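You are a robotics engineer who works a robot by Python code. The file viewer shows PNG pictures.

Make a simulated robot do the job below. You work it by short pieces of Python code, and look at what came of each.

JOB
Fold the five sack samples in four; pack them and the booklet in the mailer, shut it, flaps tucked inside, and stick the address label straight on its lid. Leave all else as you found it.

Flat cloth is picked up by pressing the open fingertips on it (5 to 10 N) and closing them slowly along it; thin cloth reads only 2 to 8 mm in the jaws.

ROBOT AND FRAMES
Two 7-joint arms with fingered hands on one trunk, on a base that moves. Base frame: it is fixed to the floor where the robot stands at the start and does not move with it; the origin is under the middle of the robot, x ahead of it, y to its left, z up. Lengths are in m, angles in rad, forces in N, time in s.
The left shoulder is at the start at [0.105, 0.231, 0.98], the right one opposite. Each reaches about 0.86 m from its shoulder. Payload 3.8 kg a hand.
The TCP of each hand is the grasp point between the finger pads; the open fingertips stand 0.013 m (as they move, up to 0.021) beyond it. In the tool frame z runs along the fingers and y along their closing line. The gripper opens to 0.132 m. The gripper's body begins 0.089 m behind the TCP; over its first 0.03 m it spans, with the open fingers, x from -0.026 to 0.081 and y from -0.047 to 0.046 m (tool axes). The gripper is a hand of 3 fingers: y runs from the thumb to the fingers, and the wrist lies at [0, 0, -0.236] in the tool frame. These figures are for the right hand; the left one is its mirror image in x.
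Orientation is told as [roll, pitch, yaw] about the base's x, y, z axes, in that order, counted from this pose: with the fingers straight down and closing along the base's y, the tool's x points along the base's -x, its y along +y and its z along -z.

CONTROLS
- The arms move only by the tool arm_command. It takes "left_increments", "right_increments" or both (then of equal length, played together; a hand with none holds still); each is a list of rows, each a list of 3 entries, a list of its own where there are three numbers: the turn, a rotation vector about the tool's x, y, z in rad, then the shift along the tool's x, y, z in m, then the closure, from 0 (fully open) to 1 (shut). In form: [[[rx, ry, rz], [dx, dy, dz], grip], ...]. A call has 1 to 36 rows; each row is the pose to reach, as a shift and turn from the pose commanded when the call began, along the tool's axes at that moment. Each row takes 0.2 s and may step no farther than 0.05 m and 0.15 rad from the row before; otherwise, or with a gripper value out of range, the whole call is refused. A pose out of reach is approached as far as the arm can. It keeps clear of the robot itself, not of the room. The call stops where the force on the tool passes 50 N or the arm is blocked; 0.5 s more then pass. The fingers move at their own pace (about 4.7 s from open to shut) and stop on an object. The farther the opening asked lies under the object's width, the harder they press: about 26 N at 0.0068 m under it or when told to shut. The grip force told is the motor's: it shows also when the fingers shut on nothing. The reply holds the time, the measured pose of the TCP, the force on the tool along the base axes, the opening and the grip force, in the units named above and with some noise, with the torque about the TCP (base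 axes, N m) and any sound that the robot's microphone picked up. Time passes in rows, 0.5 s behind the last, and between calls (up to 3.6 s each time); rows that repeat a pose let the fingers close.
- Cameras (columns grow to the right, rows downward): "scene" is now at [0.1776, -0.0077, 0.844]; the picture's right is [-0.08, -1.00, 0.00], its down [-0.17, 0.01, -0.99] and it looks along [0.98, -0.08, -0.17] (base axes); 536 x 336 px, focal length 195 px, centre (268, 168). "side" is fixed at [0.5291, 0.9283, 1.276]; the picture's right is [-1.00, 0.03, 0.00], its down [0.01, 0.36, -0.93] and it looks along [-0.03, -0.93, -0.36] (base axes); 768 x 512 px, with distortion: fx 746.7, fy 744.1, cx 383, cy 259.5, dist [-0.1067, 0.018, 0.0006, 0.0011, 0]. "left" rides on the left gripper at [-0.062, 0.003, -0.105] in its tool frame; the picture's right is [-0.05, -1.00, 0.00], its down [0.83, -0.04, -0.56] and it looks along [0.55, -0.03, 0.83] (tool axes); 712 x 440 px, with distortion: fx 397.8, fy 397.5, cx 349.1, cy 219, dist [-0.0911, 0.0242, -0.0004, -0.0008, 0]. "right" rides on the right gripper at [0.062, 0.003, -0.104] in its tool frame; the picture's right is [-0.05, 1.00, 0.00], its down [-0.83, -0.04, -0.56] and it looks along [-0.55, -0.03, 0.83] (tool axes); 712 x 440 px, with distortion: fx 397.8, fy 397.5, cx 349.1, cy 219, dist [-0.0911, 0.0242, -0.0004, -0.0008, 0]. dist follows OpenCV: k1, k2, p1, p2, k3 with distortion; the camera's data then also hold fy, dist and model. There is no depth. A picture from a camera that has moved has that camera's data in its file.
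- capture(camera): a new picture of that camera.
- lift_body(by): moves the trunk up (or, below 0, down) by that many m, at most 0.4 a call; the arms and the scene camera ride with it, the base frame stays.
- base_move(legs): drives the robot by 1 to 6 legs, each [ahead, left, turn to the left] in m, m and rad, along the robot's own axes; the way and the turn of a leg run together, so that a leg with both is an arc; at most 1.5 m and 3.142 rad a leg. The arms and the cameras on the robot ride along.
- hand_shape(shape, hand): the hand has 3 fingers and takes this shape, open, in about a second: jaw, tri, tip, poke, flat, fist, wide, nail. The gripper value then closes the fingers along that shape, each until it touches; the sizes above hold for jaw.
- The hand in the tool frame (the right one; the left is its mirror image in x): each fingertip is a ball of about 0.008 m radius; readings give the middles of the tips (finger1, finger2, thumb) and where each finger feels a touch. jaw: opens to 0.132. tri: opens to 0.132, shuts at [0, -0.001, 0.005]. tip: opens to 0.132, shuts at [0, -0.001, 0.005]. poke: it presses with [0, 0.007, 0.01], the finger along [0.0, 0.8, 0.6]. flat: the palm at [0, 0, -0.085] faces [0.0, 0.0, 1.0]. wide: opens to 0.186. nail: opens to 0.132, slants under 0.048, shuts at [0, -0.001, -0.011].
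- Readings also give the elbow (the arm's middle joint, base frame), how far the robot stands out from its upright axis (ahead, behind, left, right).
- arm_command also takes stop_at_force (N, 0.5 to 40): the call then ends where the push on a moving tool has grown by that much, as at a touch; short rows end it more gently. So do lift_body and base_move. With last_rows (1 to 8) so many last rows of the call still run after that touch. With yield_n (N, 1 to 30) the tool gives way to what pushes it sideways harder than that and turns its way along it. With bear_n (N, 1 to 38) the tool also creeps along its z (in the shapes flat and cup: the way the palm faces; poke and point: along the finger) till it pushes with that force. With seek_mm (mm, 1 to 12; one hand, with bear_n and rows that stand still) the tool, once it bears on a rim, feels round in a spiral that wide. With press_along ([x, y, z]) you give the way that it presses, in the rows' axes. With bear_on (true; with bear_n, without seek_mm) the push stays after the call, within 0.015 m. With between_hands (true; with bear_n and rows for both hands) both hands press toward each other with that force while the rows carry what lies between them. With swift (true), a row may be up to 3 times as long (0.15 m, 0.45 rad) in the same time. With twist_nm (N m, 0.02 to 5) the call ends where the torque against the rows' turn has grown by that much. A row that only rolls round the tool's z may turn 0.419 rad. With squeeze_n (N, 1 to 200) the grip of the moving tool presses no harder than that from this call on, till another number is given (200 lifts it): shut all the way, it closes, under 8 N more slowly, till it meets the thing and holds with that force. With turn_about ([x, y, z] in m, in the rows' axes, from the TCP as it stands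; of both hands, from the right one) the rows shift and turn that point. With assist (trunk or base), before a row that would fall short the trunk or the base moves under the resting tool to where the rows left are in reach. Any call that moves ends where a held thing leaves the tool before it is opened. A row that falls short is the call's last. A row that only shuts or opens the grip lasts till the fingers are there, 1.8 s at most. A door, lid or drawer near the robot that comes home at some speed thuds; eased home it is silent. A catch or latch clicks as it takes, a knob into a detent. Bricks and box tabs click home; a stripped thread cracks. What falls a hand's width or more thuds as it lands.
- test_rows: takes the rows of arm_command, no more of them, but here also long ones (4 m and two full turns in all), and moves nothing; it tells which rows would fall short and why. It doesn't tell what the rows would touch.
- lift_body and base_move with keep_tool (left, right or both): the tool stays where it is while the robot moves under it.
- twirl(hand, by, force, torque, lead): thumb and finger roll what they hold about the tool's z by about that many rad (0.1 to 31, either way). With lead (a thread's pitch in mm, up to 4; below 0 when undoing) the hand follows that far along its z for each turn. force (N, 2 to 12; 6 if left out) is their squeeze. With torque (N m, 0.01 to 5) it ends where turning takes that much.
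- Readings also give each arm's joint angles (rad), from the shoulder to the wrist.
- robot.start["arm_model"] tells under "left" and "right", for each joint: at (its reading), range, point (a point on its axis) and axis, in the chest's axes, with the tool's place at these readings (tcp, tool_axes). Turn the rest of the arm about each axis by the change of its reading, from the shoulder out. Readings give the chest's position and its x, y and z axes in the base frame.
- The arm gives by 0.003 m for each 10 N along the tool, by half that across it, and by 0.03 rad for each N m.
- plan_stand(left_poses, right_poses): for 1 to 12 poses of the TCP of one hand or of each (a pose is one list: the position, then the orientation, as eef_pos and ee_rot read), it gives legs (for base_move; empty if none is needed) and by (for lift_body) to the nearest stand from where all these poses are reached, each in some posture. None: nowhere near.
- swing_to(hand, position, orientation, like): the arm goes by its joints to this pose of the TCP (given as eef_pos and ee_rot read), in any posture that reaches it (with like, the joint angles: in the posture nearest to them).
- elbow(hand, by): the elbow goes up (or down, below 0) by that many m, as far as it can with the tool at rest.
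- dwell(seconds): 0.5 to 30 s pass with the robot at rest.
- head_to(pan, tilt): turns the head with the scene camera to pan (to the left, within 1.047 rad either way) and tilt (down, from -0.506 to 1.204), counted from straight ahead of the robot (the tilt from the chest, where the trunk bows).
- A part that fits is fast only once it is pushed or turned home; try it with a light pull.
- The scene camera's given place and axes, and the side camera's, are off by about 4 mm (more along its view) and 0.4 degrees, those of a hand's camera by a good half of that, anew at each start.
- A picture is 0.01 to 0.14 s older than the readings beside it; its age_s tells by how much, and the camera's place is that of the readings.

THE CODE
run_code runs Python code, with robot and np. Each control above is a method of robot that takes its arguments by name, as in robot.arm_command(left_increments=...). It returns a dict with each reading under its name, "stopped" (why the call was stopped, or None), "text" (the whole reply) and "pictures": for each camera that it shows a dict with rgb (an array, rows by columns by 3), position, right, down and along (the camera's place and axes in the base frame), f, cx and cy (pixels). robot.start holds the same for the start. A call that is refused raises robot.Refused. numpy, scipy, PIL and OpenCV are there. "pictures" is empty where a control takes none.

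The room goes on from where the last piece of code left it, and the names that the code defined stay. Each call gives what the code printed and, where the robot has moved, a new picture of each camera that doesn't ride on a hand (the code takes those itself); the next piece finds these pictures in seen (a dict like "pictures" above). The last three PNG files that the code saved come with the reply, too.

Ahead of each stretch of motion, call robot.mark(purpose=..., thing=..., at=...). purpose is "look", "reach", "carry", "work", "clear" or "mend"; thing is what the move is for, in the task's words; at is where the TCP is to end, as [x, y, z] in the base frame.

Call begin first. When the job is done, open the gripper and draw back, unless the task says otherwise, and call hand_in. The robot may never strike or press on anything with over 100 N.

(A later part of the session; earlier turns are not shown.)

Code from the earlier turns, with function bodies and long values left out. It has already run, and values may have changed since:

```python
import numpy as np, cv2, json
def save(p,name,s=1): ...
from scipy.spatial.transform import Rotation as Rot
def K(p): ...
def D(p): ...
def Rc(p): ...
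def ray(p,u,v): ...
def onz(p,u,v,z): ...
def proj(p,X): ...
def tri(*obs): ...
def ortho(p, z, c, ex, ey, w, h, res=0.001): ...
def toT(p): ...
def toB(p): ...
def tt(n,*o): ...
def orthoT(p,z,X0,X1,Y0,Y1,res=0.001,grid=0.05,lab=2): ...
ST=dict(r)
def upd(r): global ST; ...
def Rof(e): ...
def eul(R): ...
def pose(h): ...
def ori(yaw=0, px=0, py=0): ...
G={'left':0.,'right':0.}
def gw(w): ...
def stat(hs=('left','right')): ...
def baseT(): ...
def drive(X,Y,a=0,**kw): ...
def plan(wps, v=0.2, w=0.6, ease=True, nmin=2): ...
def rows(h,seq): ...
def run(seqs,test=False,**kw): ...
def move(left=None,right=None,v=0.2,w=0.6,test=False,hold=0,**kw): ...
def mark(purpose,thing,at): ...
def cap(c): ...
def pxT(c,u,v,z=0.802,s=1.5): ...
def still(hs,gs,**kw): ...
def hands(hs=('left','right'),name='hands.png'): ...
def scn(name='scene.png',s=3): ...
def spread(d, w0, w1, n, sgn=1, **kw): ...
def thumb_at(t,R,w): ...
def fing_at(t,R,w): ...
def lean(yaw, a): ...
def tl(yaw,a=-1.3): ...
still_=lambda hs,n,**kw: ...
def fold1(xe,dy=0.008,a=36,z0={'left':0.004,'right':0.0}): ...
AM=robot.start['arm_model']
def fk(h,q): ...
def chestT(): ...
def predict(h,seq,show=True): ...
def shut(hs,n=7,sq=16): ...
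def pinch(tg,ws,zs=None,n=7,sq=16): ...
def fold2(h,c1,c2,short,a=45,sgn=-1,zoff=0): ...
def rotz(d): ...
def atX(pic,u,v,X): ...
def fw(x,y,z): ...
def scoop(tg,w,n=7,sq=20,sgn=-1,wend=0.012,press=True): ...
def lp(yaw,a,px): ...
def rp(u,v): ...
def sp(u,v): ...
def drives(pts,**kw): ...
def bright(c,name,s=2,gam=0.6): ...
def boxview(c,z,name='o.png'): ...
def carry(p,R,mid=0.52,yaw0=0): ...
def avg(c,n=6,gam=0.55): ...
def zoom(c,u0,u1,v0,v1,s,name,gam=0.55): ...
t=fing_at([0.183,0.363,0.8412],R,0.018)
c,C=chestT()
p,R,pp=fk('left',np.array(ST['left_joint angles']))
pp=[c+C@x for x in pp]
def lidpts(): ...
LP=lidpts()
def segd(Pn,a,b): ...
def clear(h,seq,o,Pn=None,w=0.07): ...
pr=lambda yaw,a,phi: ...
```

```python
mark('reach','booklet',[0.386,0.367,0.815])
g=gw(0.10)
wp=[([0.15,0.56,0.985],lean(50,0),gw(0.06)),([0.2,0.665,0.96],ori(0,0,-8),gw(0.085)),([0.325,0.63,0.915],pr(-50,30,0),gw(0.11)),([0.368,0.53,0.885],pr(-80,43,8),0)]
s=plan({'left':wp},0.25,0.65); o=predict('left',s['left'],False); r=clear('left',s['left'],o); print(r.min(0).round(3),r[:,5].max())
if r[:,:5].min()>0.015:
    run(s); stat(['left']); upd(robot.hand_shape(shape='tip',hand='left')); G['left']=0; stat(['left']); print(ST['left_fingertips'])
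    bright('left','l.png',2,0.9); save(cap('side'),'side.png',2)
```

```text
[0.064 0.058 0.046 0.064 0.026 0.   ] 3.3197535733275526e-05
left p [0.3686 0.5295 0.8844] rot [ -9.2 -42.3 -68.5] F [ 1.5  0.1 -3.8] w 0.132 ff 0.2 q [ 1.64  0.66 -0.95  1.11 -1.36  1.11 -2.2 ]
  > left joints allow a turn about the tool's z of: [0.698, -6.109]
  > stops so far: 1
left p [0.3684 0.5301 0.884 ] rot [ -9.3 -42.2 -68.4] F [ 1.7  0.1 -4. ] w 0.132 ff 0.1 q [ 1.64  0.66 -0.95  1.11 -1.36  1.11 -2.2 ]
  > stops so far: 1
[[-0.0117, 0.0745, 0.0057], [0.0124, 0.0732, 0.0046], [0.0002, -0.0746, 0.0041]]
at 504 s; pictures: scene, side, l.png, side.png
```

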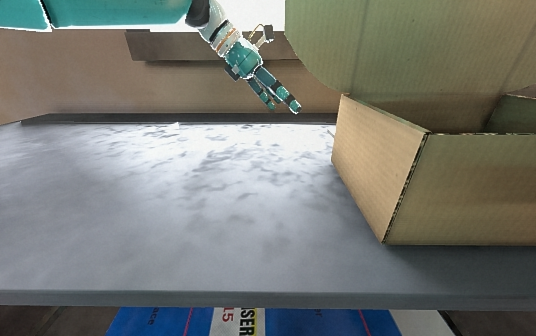

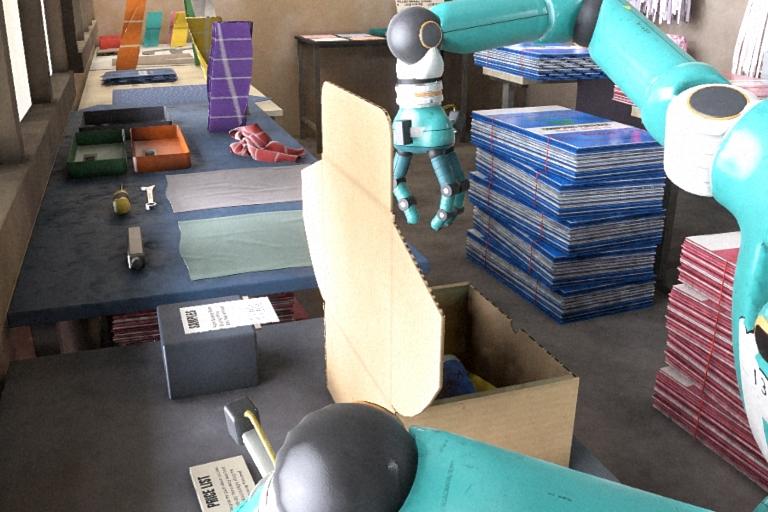

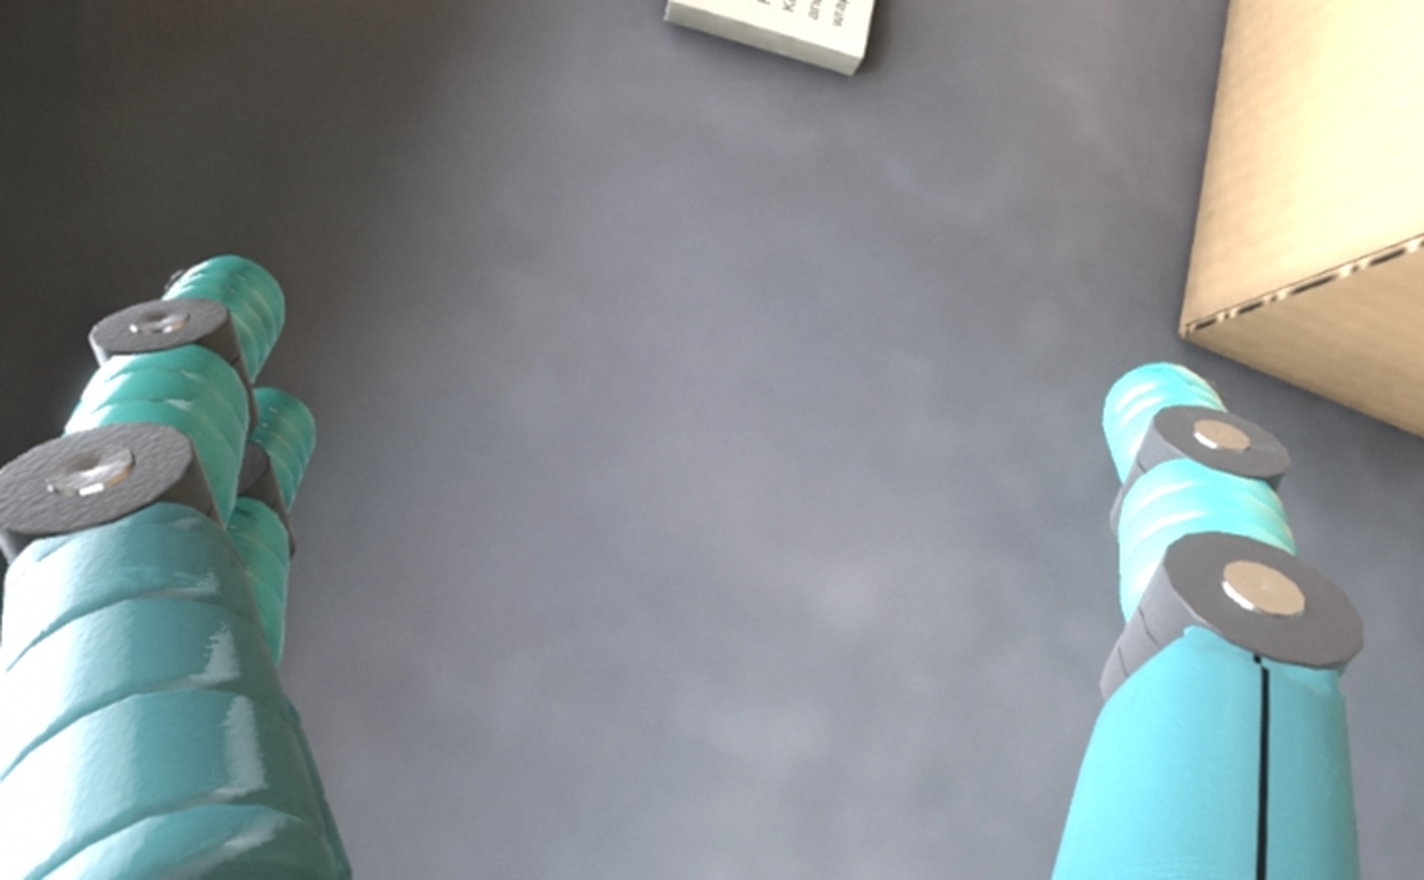

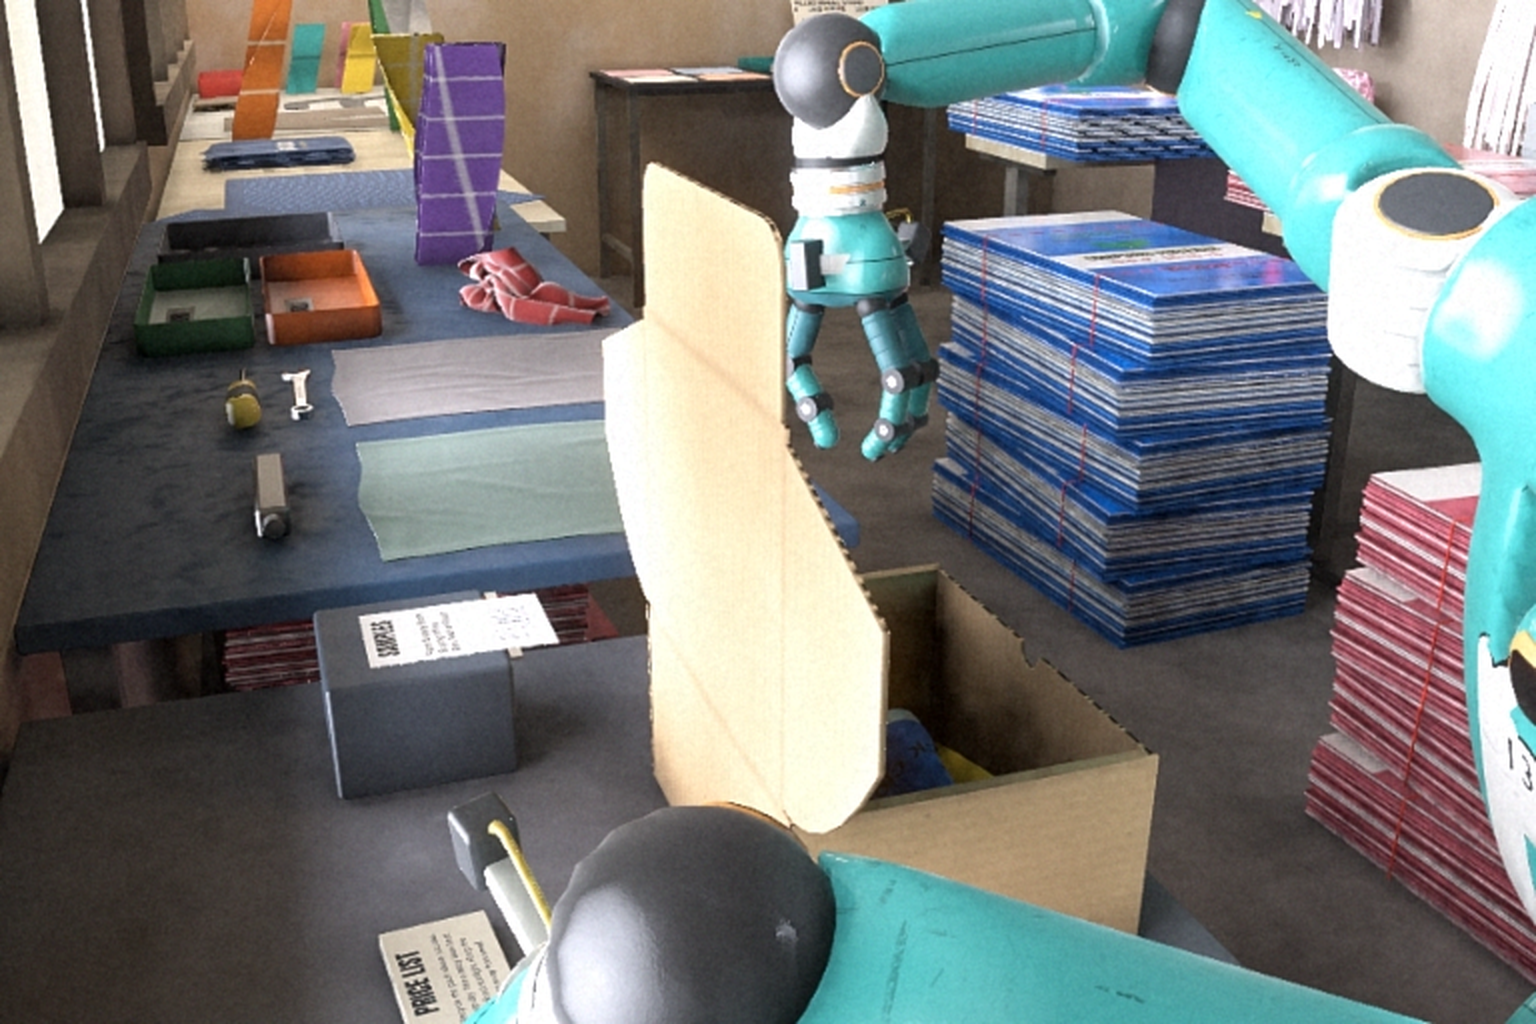

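```python
wp=[([0.378,0.45,0.865],pr(-87,47,8),gw(0.098)),([0.384,0.385,0.845],pr(-90,48,8),gw(0.078))]
s=plan({'left':wp},0.1,0.4); s['left']+=[s['left'][-1]]; o=predict('left',s['left'],False); r=clear('left',s['left'],o); print(r.min(0).round(3),r[:,5].max())
if r[:,:5].min()>0.015:
    run(s); stat(['left']); print(ST['left_fingertips'])
    bright('left','l.png',2,0.9); save(cap('side'),'side.png',2)
```

```text
[0.046 0.086 0.083 0.112 0.053 0.   ] 7.386242789216952e-05
left p [0.3844 0.3849 0.8459] rot [ -0.  -48.2 -82.1] F [ 2.   0.  -4.4] w 0.0681 ff 0.1 q [ 1.75  0.2  -0.92  0.54 -1.35  0.99 -2.6 ]
  > left joints allow a turn about the tool's z of: [0.349, -5.585]
  > stops so far: 1
[[-0.0117, 0.0421, 0.0044], [0.0126, 0.0417, 0.0056], [0.0, -0.0417, 0.0039]]
at 506 s; pictures: scene, side, l.png, side.png
```

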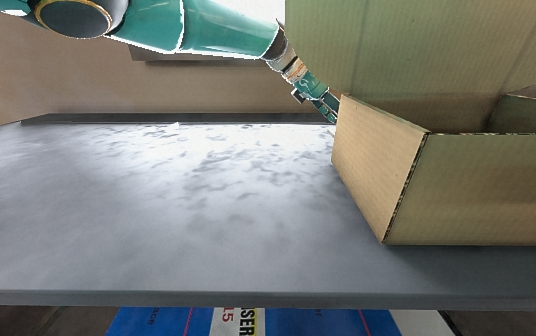

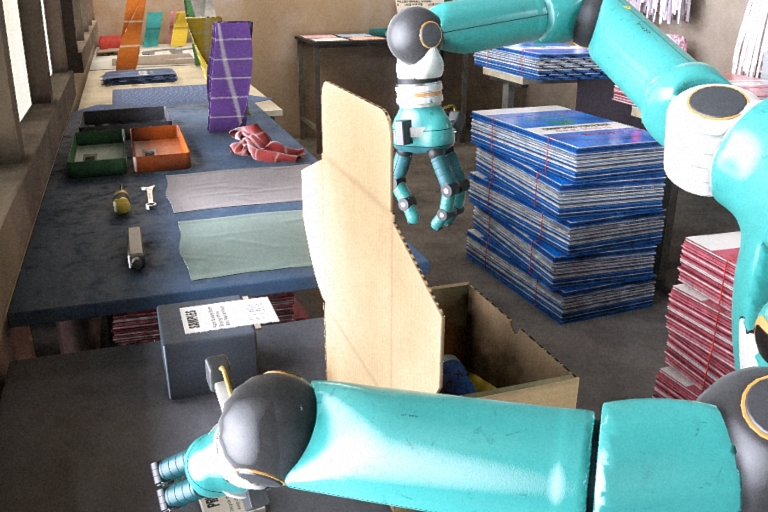

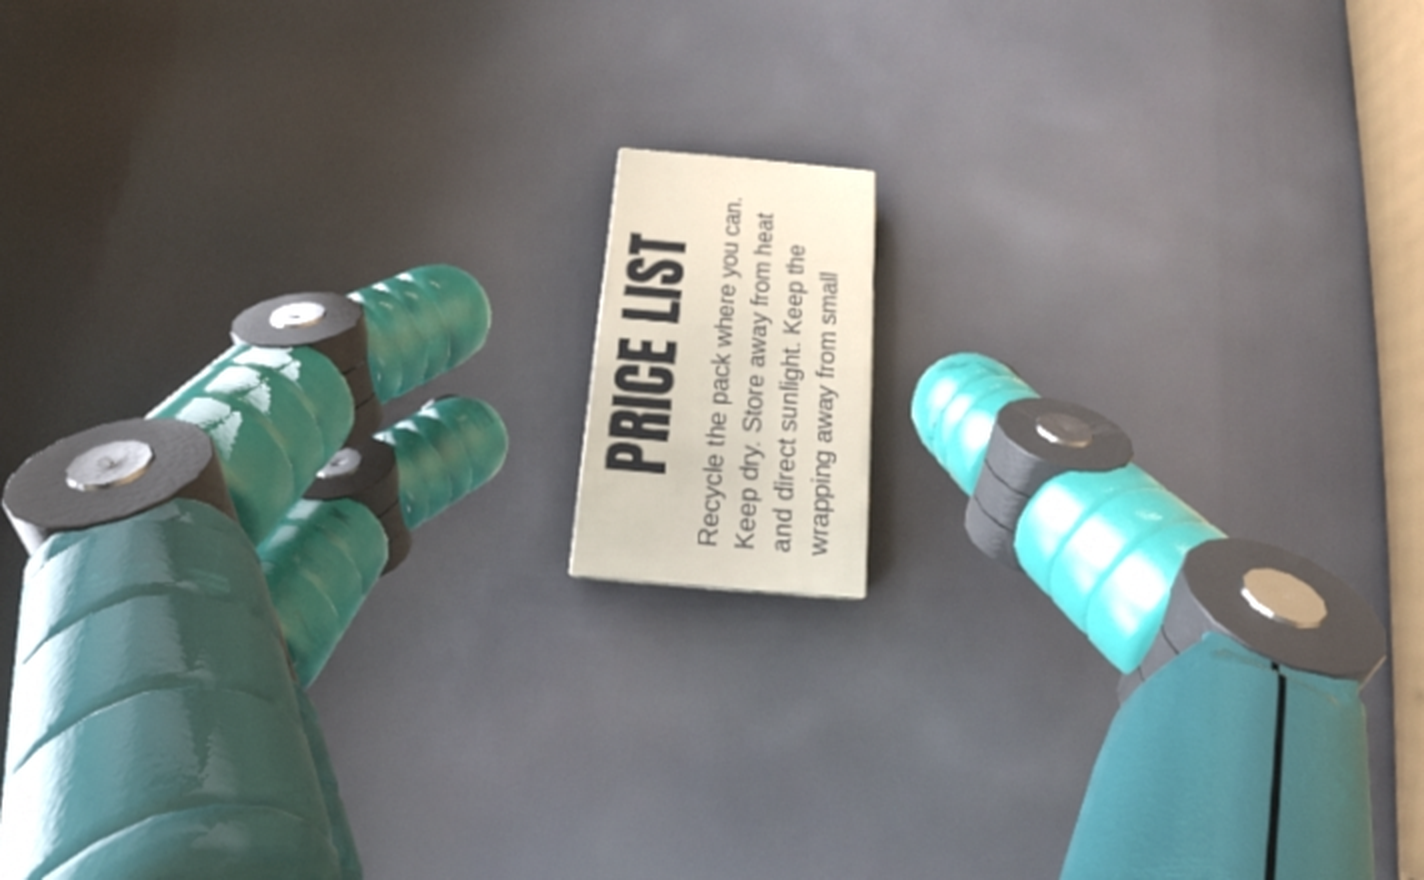

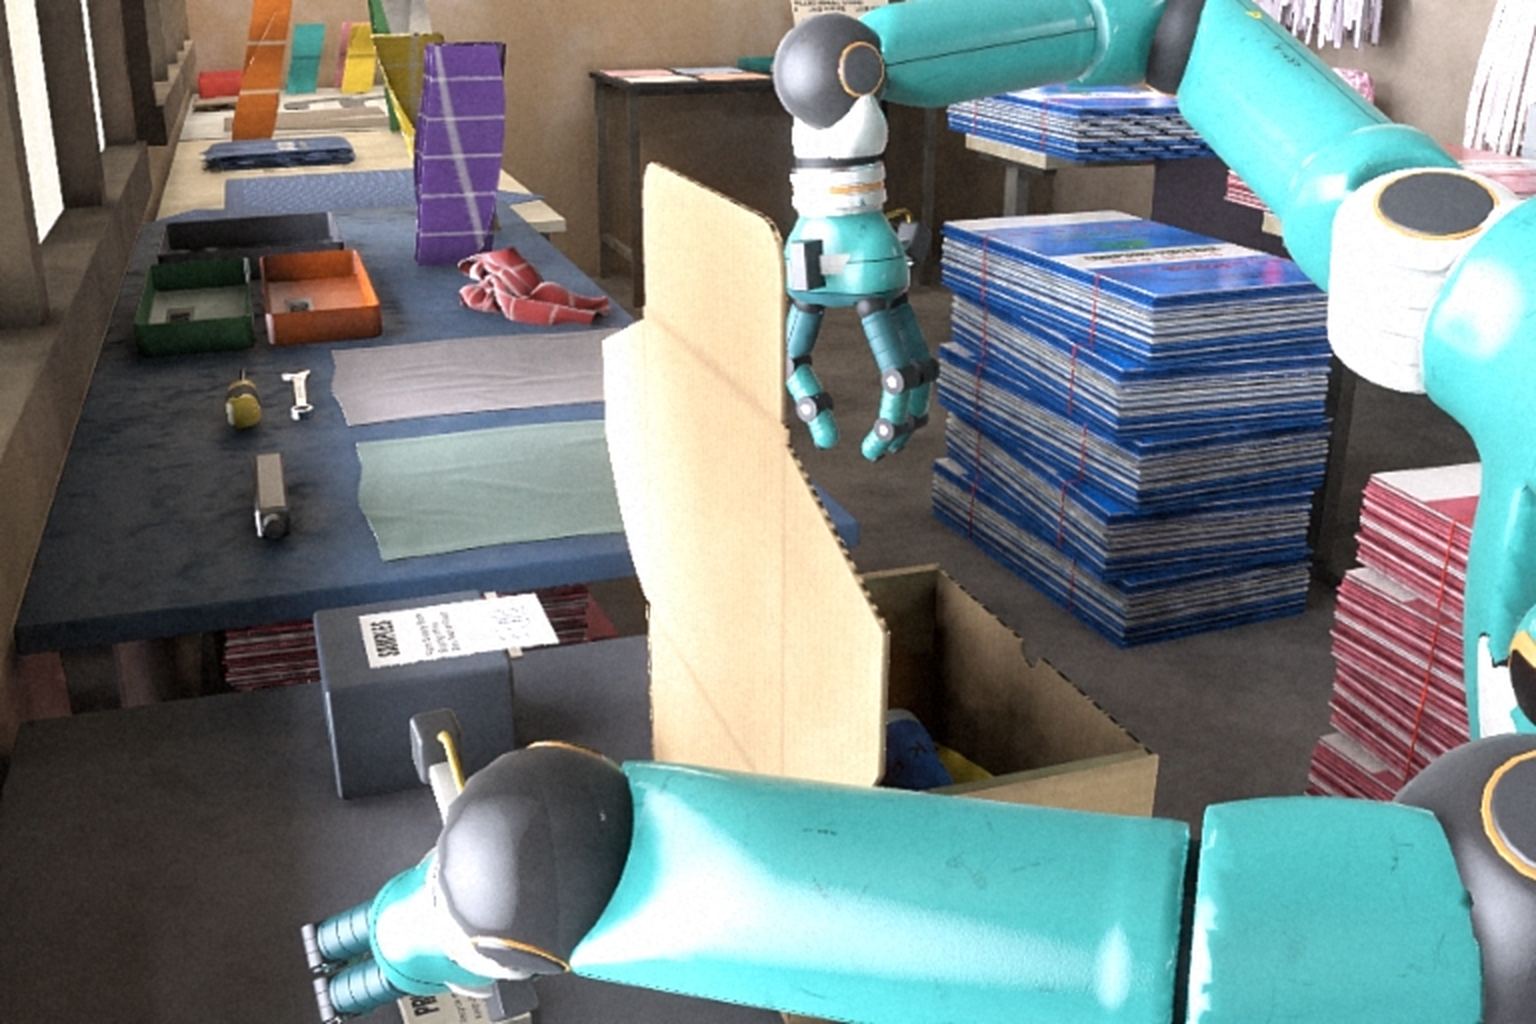

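```python
cs=np.array([pxT('left',u,v,0.8155,2) for u,v in [(620,148),(875,170),(866,598),(569,574)]]); print(cs.round(4))
print(np.linalg.norm(cs[0]-cs[1]),np.linalg.norm(cs[3]-cs[2]),np.linalg.norm(cs[0]-cs[3]),np.linalg.norm(cs[1]-cs[2]))
bc=cs.mean(0); L=(cs[3]+cs[2]-cs[0]-cs[1]); ang=np.degrees(np.arctan2(-L[0],L[1])); print(bc,ang)
dv=np.array([0.0126,0.073,0.0016]); dv/=np.linalg.norm(dv)
Ral=Rot.align_vectors([[0,1,0],[0,0,1]],[dv,[0,0,1]],weights=[1e4,1])[0].as_matrix()   # takes dv to the y axis
Rb=pr(-90,47,ang)@Ral; print(Rb@dv, Rb[:,2])
mid=np.array([0.0063,0,0.0048])
tb=np.array([bc[0],bc[1],0.8157])-Rb@mid; print(tb)
for t in ([0.0126,0.042,0.0056],[0,-0.042,0.004],[-0.0117,0.042,0.0044]): print((tb+Rb@np.array(t)).round(4))
s=plan({'left':[(tb+[0,0.004,0.015],Rb,None),(tb,Rb,None)]},0.05,0.3); o=predict('left',s['left']); r=clear('left',s['left'],o); print(r.min(0).round(3),r[:,5].max())
```

```text
[[0.4105 0.3239 0.8155]
 [0.3564 0.3182 0.8155]
 [0.3478 0.4075 0.8155]
 [0.402  0.4127 0.8155]]
0.05441840755981083 0.054450822535198465 0.08919835472841645 0.08971196597013892
[0.3792 0.3656 0.8155] 5.474112908539313
[ 0.9954  0.0954 -0.    ] [ 0.0912 -0.7258 -0.6818]
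[0.3781 0.3647 0.8235]
[0.4215 0.3691 0.8165]
[0.3369 0.3621 0.8149]
[0.4189 0.3533 0.8347]
[ 1.75  0.19 -0.92  0.53 -1.35  0.99 -2.62] elb [0.105 0.712 1.03 ] wr [0.359 0.556 1.004] 0.0001
[ 1.78  0.13 -0.92  0.44 -1.35  1.   -2.82] elb [0.1   0.691 1.034] wr [0.356 0.54  0.999] 0.0001
[ 1.8   0.06 -0.89  0.28 -1.33  1.   -2.93] elb [0.093 0.668 1.037] wr [0.356 0.536 0.985] 0.0001
[0.016 0.081 0.083 0.104 0.063 0.   ] 6.38884044236046e-05
at 506 s; pictures: none, as the robot has not moved
```

```python
for a,dphi in [(50,3),(52,4),(54,4),(54,6),(56,4)]:
    Rb=pr(-90,a,ang+dphi)@Ral; tb=np.array([bc[0],bc[1]+0.001,0.8157])-Rb@mid
    s=plan({'left':[(tb+[0,0.004,0.015],Rb,None),(tb,Rb,None)]},0.05,0.3); o=predict('left',s['left'],False); r=clear('left',s['left'],o); print(a,dphi,r.min(0).round(3),r[:,5].max().round(4),o[-1][0].round(2))
```

```text
50 3 [0.03  0.071 0.079 0.101 0.062 0.   ] 0.0001 [ 1.7   0.17 -0.93  0.56 -1.38  0.9  -2.76]
52 4 [0.033 0.068 0.078 0.1   0.061 0.   ] 0.0 [ 1.67  0.19 -0.92  0.63 -1.38  0.86 -2.73]
54 4 [0.038 0.069 0.078 0.099 0.061 0.   ] 0.0 [ 1.64  0.2  -0.9   0.64 -1.37  0.84 -2.76]
54 6 [0.036 0.062 0.075 0.098 0.06  0.   ] 0.0 [ 1.63  0.22 -0.93  0.71 -1.4   0.8  -2.67]
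56 4 [0.042 0.07  0.078 0.099 0.061 0.   ] 0.0 [ 1.62  0.2  -0.88  0.66 -1.35  0.83 -2.79]
at 506 s; pictures: none, as the robot has not moved
```

```python
Rb=pr(-90,52,ang+3)@Ral; tb=np.array([bc[0],bc[1],0.8157])-Rb@mid
mark('reach','booklet',tb)
move(left=[(tb+[0,0.003,0.012],Rb,None)],v=0.05,w=0.3); stat(['left']); bright('left','l0.png',2,0.9)
move(left=[(tb+[0,0,-0.006],Rb,None)],v=0.012,stop_at_force=2.0); stat(['left']); print(ST['left_fingertips']); print([l for l in ST['text'].split('\n') if 'left' in l and ('torque' in l or 'feel' in l)])
bright('left','l.png',2,0.9)
```

```text
left p [0.3779 0.369  0.8349] rot [ 13.9 -50.7 -97.4] F [ 2.3  0.3 -4.6] w 0.0777 ff 0.0 q [ 1.68  0.21 -0.92  0.65 -1.38  0.88 -2.72]
  > left joints allow a turn about the tool's z of: [0.175, -5.934]
  > stops so far: 1
STOPPED: stopped in row 7 (left hand): the force on the tool changed by as much as was asked; the commanded pose now lies on the row's line, as far along as the tool got
left p [0.3779 0.3657 0.8269] rot [ 13.  -50.9 -96.7] F [ 2.2 -0.  -4.1] w 0.0777 ff 0.1 q [ 1.68  0.18 -0.91  0.59 -1.36  0.88 -2.77]
  > left_touch: [-, -, [0.0046, -0.0539, 0.0124]]
  > left joints allow a turn about the tool's z of: [0.175, -5.934]
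  > stops so far: 1
  > stopped in row 7 (left hand): the force on the tool changed by as much as was asked; the commanded pose now lies on the row's line, as far along as the tool got
[[-0.0113, 0.0474, 0.004], [0.0123, 0.0459, 0.005], [-0.0002, -0.0476, 0.004]]
['left_wrist_torque: [-0.59, -0.03, -0.28]']
at 510 s; pictures: scene, side, l0.png, l.png
```

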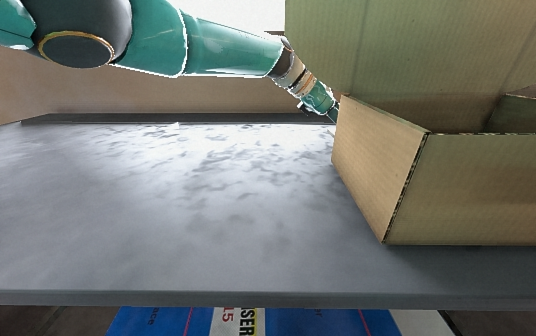

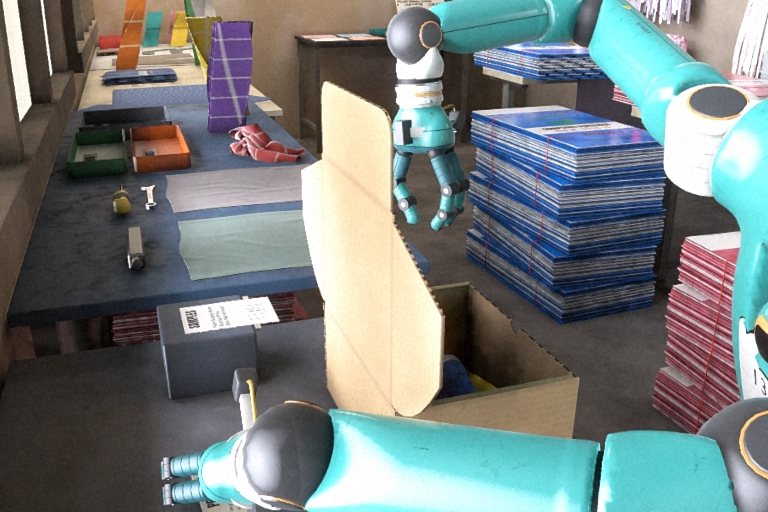

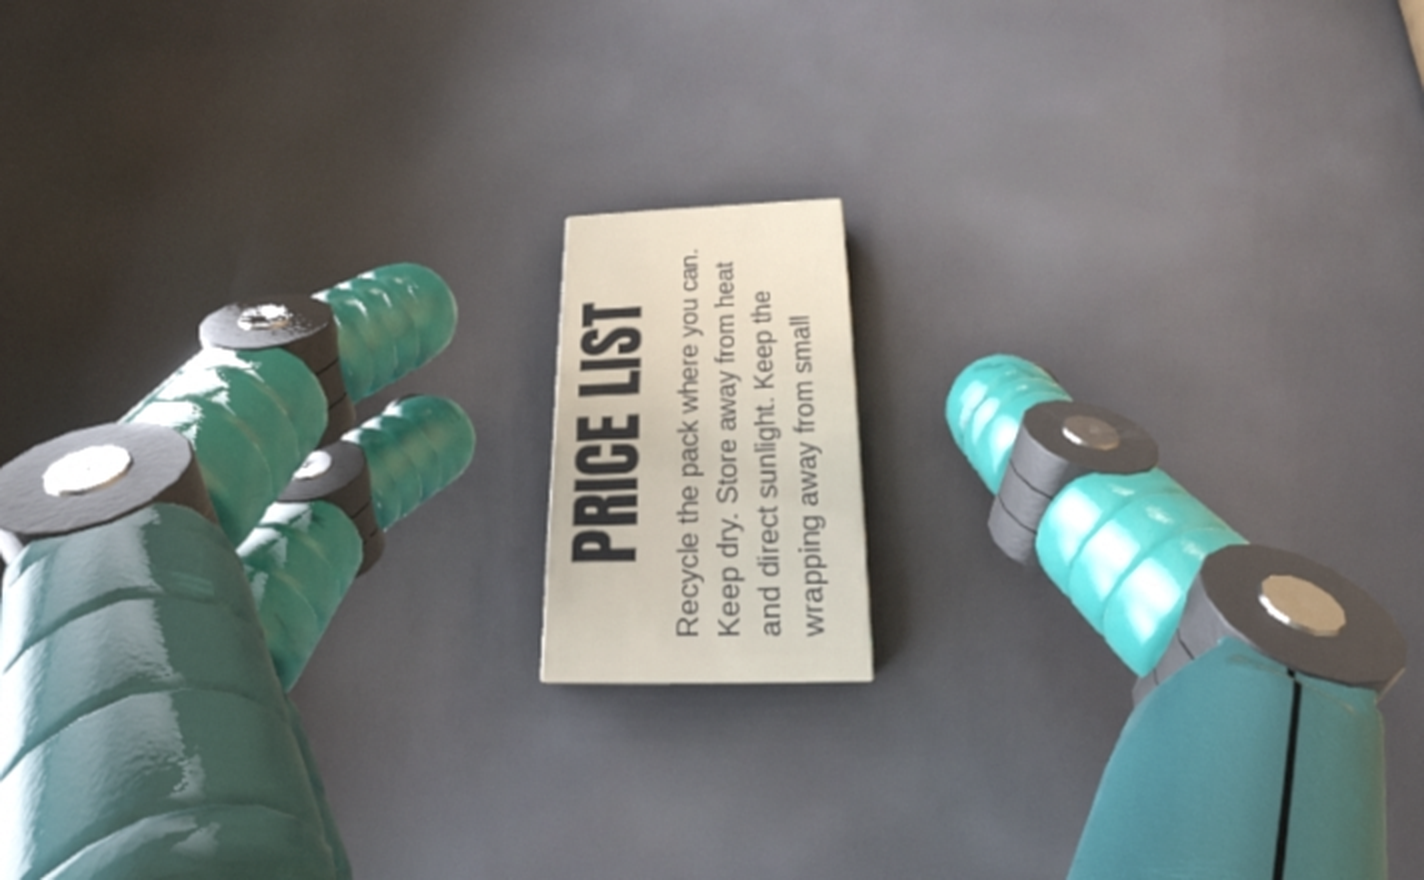

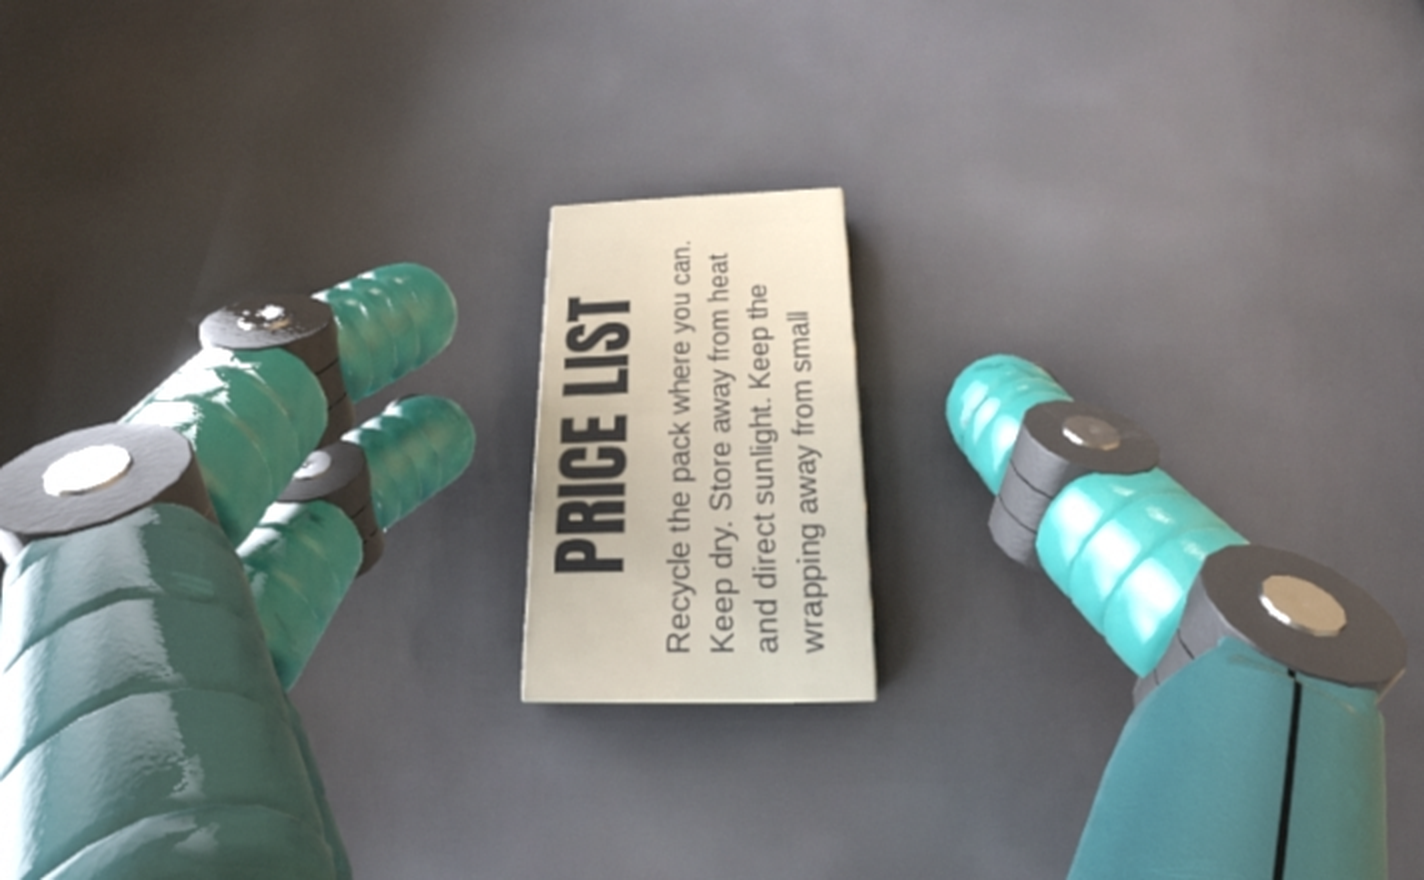

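```python
p,R=pose('left'); dn=(R.T@np.array([0,0,-1.])).tolist(); print(dn)
mark('reach','booklet',p-[0,0,0.002])
run({'left':[(p+[0.0005,0,-0.0005],R,gw(0.072)),(p+[0.001,0,-0.001],R,gw(0.067)),(p+[0.001,0,-0.0015],R,gw(0.063)),(p+[0.001,0,-0.0015],R,gw(0.063))]})
run({'left':[(*pose('left'),gw(0.063))]*4},bear_n=3,press_along=dn); stat(['left']); print(ST['left_fingertips'])
p,R=pose('left'); print([(p+R@np.array(t)).round(4) for t in ST['left_fingertips']])
bright('left','l0.png',2,0.9)
run({'left':[(p,R,gw(x)) for x in (0.059,0.055,0.051,0.047,0.045,0.045,0.045)]},bear_n=3,press_along=dn,squeeze_n=12); stat(['left']); print(ST['left_fingertips'])
bright('left','l.png',2,0.9)
```

```text
[0.776441947069311, -0.1418274535474634, 0.6140218858082012]
left p [0.379  0.3668 0.8251] rot [ 12.4 -51.2 -96.2] F [2.4 0.8 3.2] w 0.0624 ff 0.0 q [ 1.68  0.17 -0.9   0.55 -1.35  0.89 -2.8 ]
  > left_touch: [-, -, [0.0045, -0.0442, 0.0146]]
  > left joints allow a turn about the tool's z of: [0.175, -5.934]
  > stops so far: 1
[[-0.0118, 0.0394, 0.0052], [0.0121, 0.0394, 0.0054], [-0.0002, -0.04, 0.0038]]
[array([0.4179, 0.3578, 0.8364]), array([0.4195, 0.3725, 0.8177]), array([0.3399, 0.3612, 0.8175])]
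left p [0.3787 0.3657 0.8239] rot [ 12.8 -51.2 -96.6] F [1.2 0.6 3.8] w 0.0462 ff 4.0 q [ 1.68  0.16 -0.9   0.55 -1.35  0.89 -2.8 ]
  > left_touch: [-, [0.0116, 0.0299, 0.0064], [0.0039, -0.0315, 0.011]]
  > left joints allow a turn about the tool's z of: [0.175, -5.934]
  > stops so far: 1
[[-0.0118, 0.0269, 0.005], [0.0117, 0.0368, 0.0052], [-0.0001, -0.0306, 0.0038]]
at 515 s; pictures: scene, side, l0.png, l.png
```

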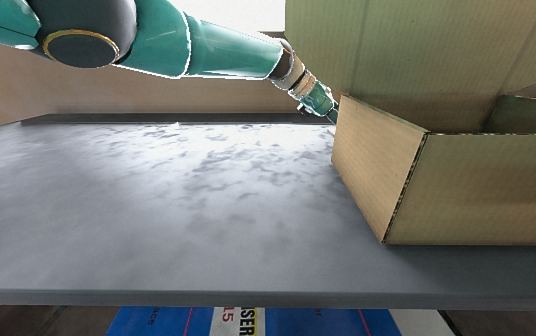

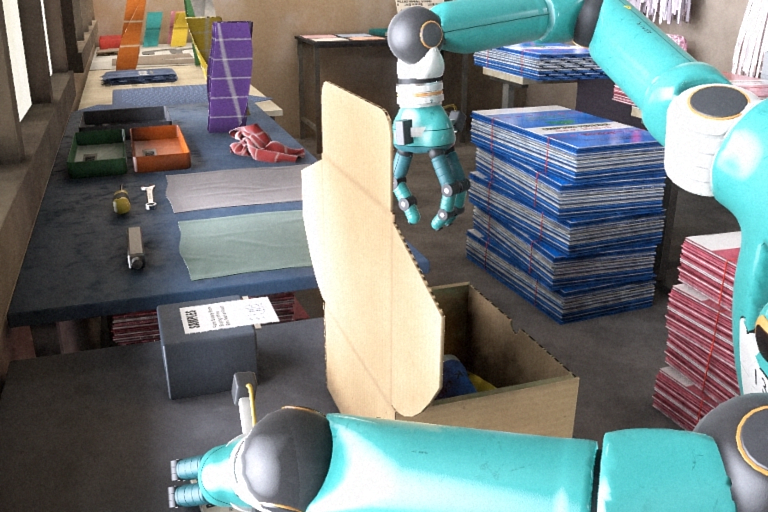

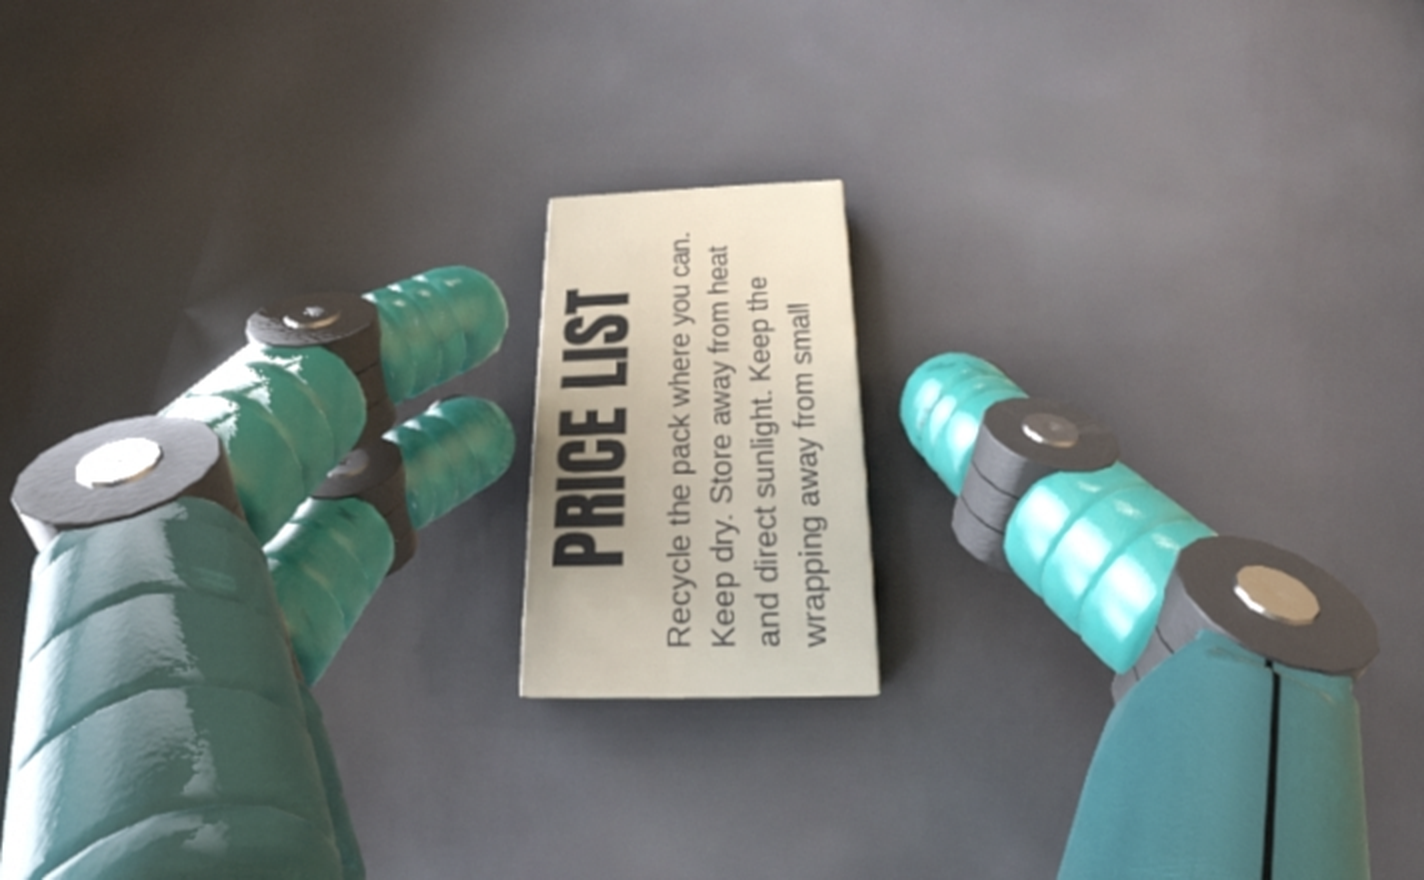

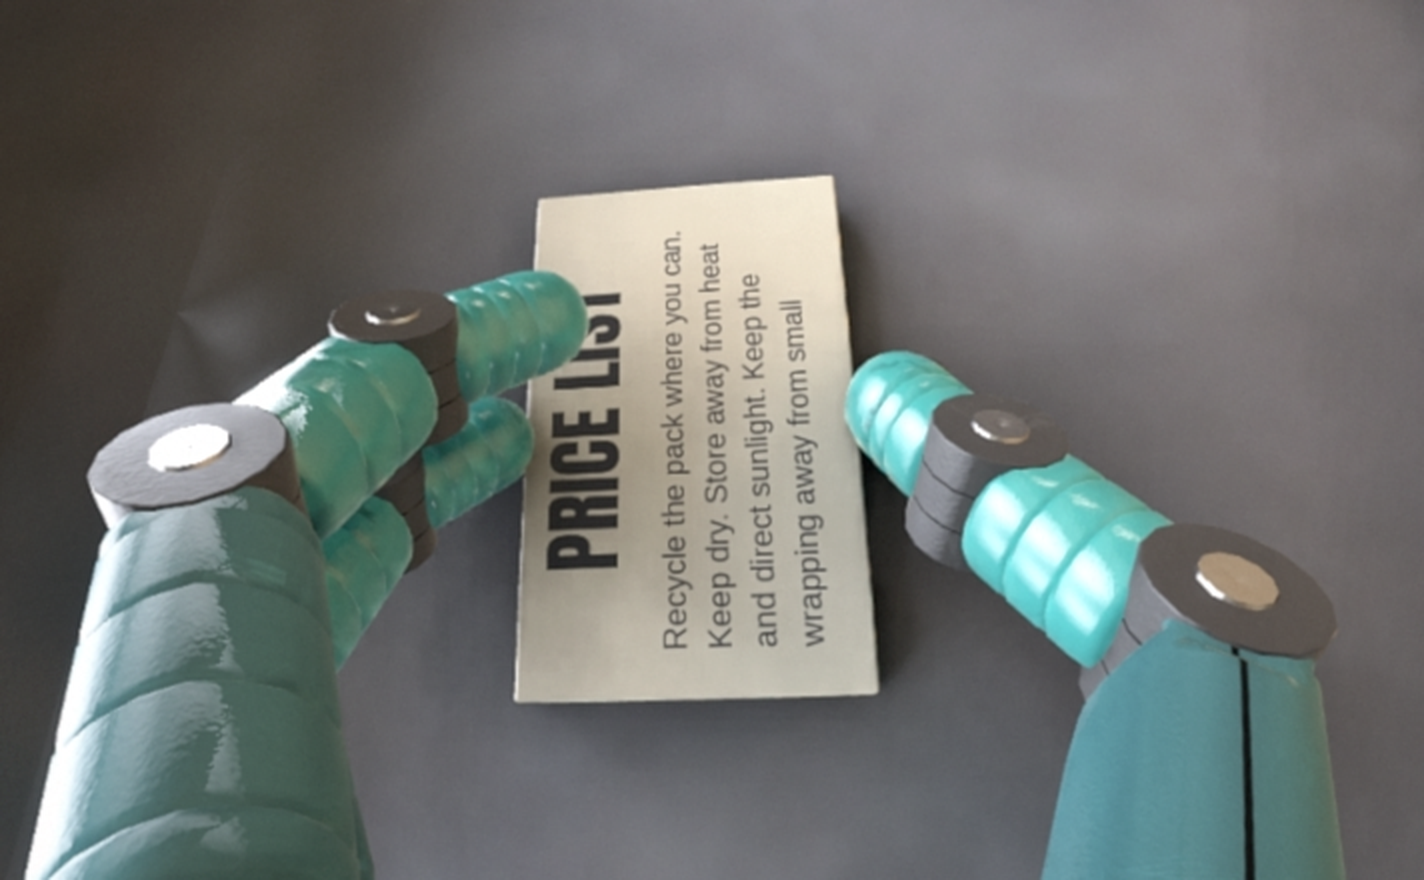

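```python
p,R=pose('left')
run({'left':[(p,R,gw(x)) for x in (0.041,0.037,0.033,0.033,0.033)]},squeeze_n=12); stat(['left']); print(ST['left_fingertips'])
bright('left','l0.png',2,0.9)
if ST['left_finger_force']>6:
    mark('carry','booklet',[0.145,0.325,0.87])
    p,R=pose('left'); move(left=[(p+[0,0.003,0.018],R,None)],v=0.03); stat(['left']); print(ST['left_fingertips'])
    bright('left','l.png',2,0.9)
```

```text
left p [0.3775 0.3656 0.8237] rot [ 12.9 -51.1 -96.8] F [-0.5  1.   3.2] w 0.0429 ff 12.3 q [ 1.68  0.17 -0.9   0.56 -1.35  0.89 -2.8 ]
  > left_touch: [-, [0.0111, 0.0312, 0.0058], [0.003, -0.0262, 0.007]]
  > left joints allow a turn about the tool's z of: [0.175, -5.934]
  > stops so far: 1
[[-0.0118, 0.018, 0.0032], [0.0126, 0.0363, 0.0051], [0.0001, -0.0284, 0.0048]]
STOPPED: stopped in row 5 (left hand): the held thing left the tool; the commanded pose is now the measured one
left p [0.3792 0.3693 0.8374] rot [ 13.1 -50.8 -96.7] F [ 2.2  0.2 -4.7] w 0.0333 ff 0.1 q [ 1.69  0.21 -0.92  0.63 -1.37  0.89 -2.73]
  > left joints allow a turn about the tool's z of: [0.175, -5.934]
  > stops so far: 1
  > stopped in row 5 (left hand): the held thing left the tool; the commanded pose is now the measured one
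[[-0.0127, 0.0243, 0.0053], [0.013, 0.024, 0.0048], [-0.0002, -0.0256, 0.0035]]
at 518 s; pictures: scene, side, l0.png, l.png
```

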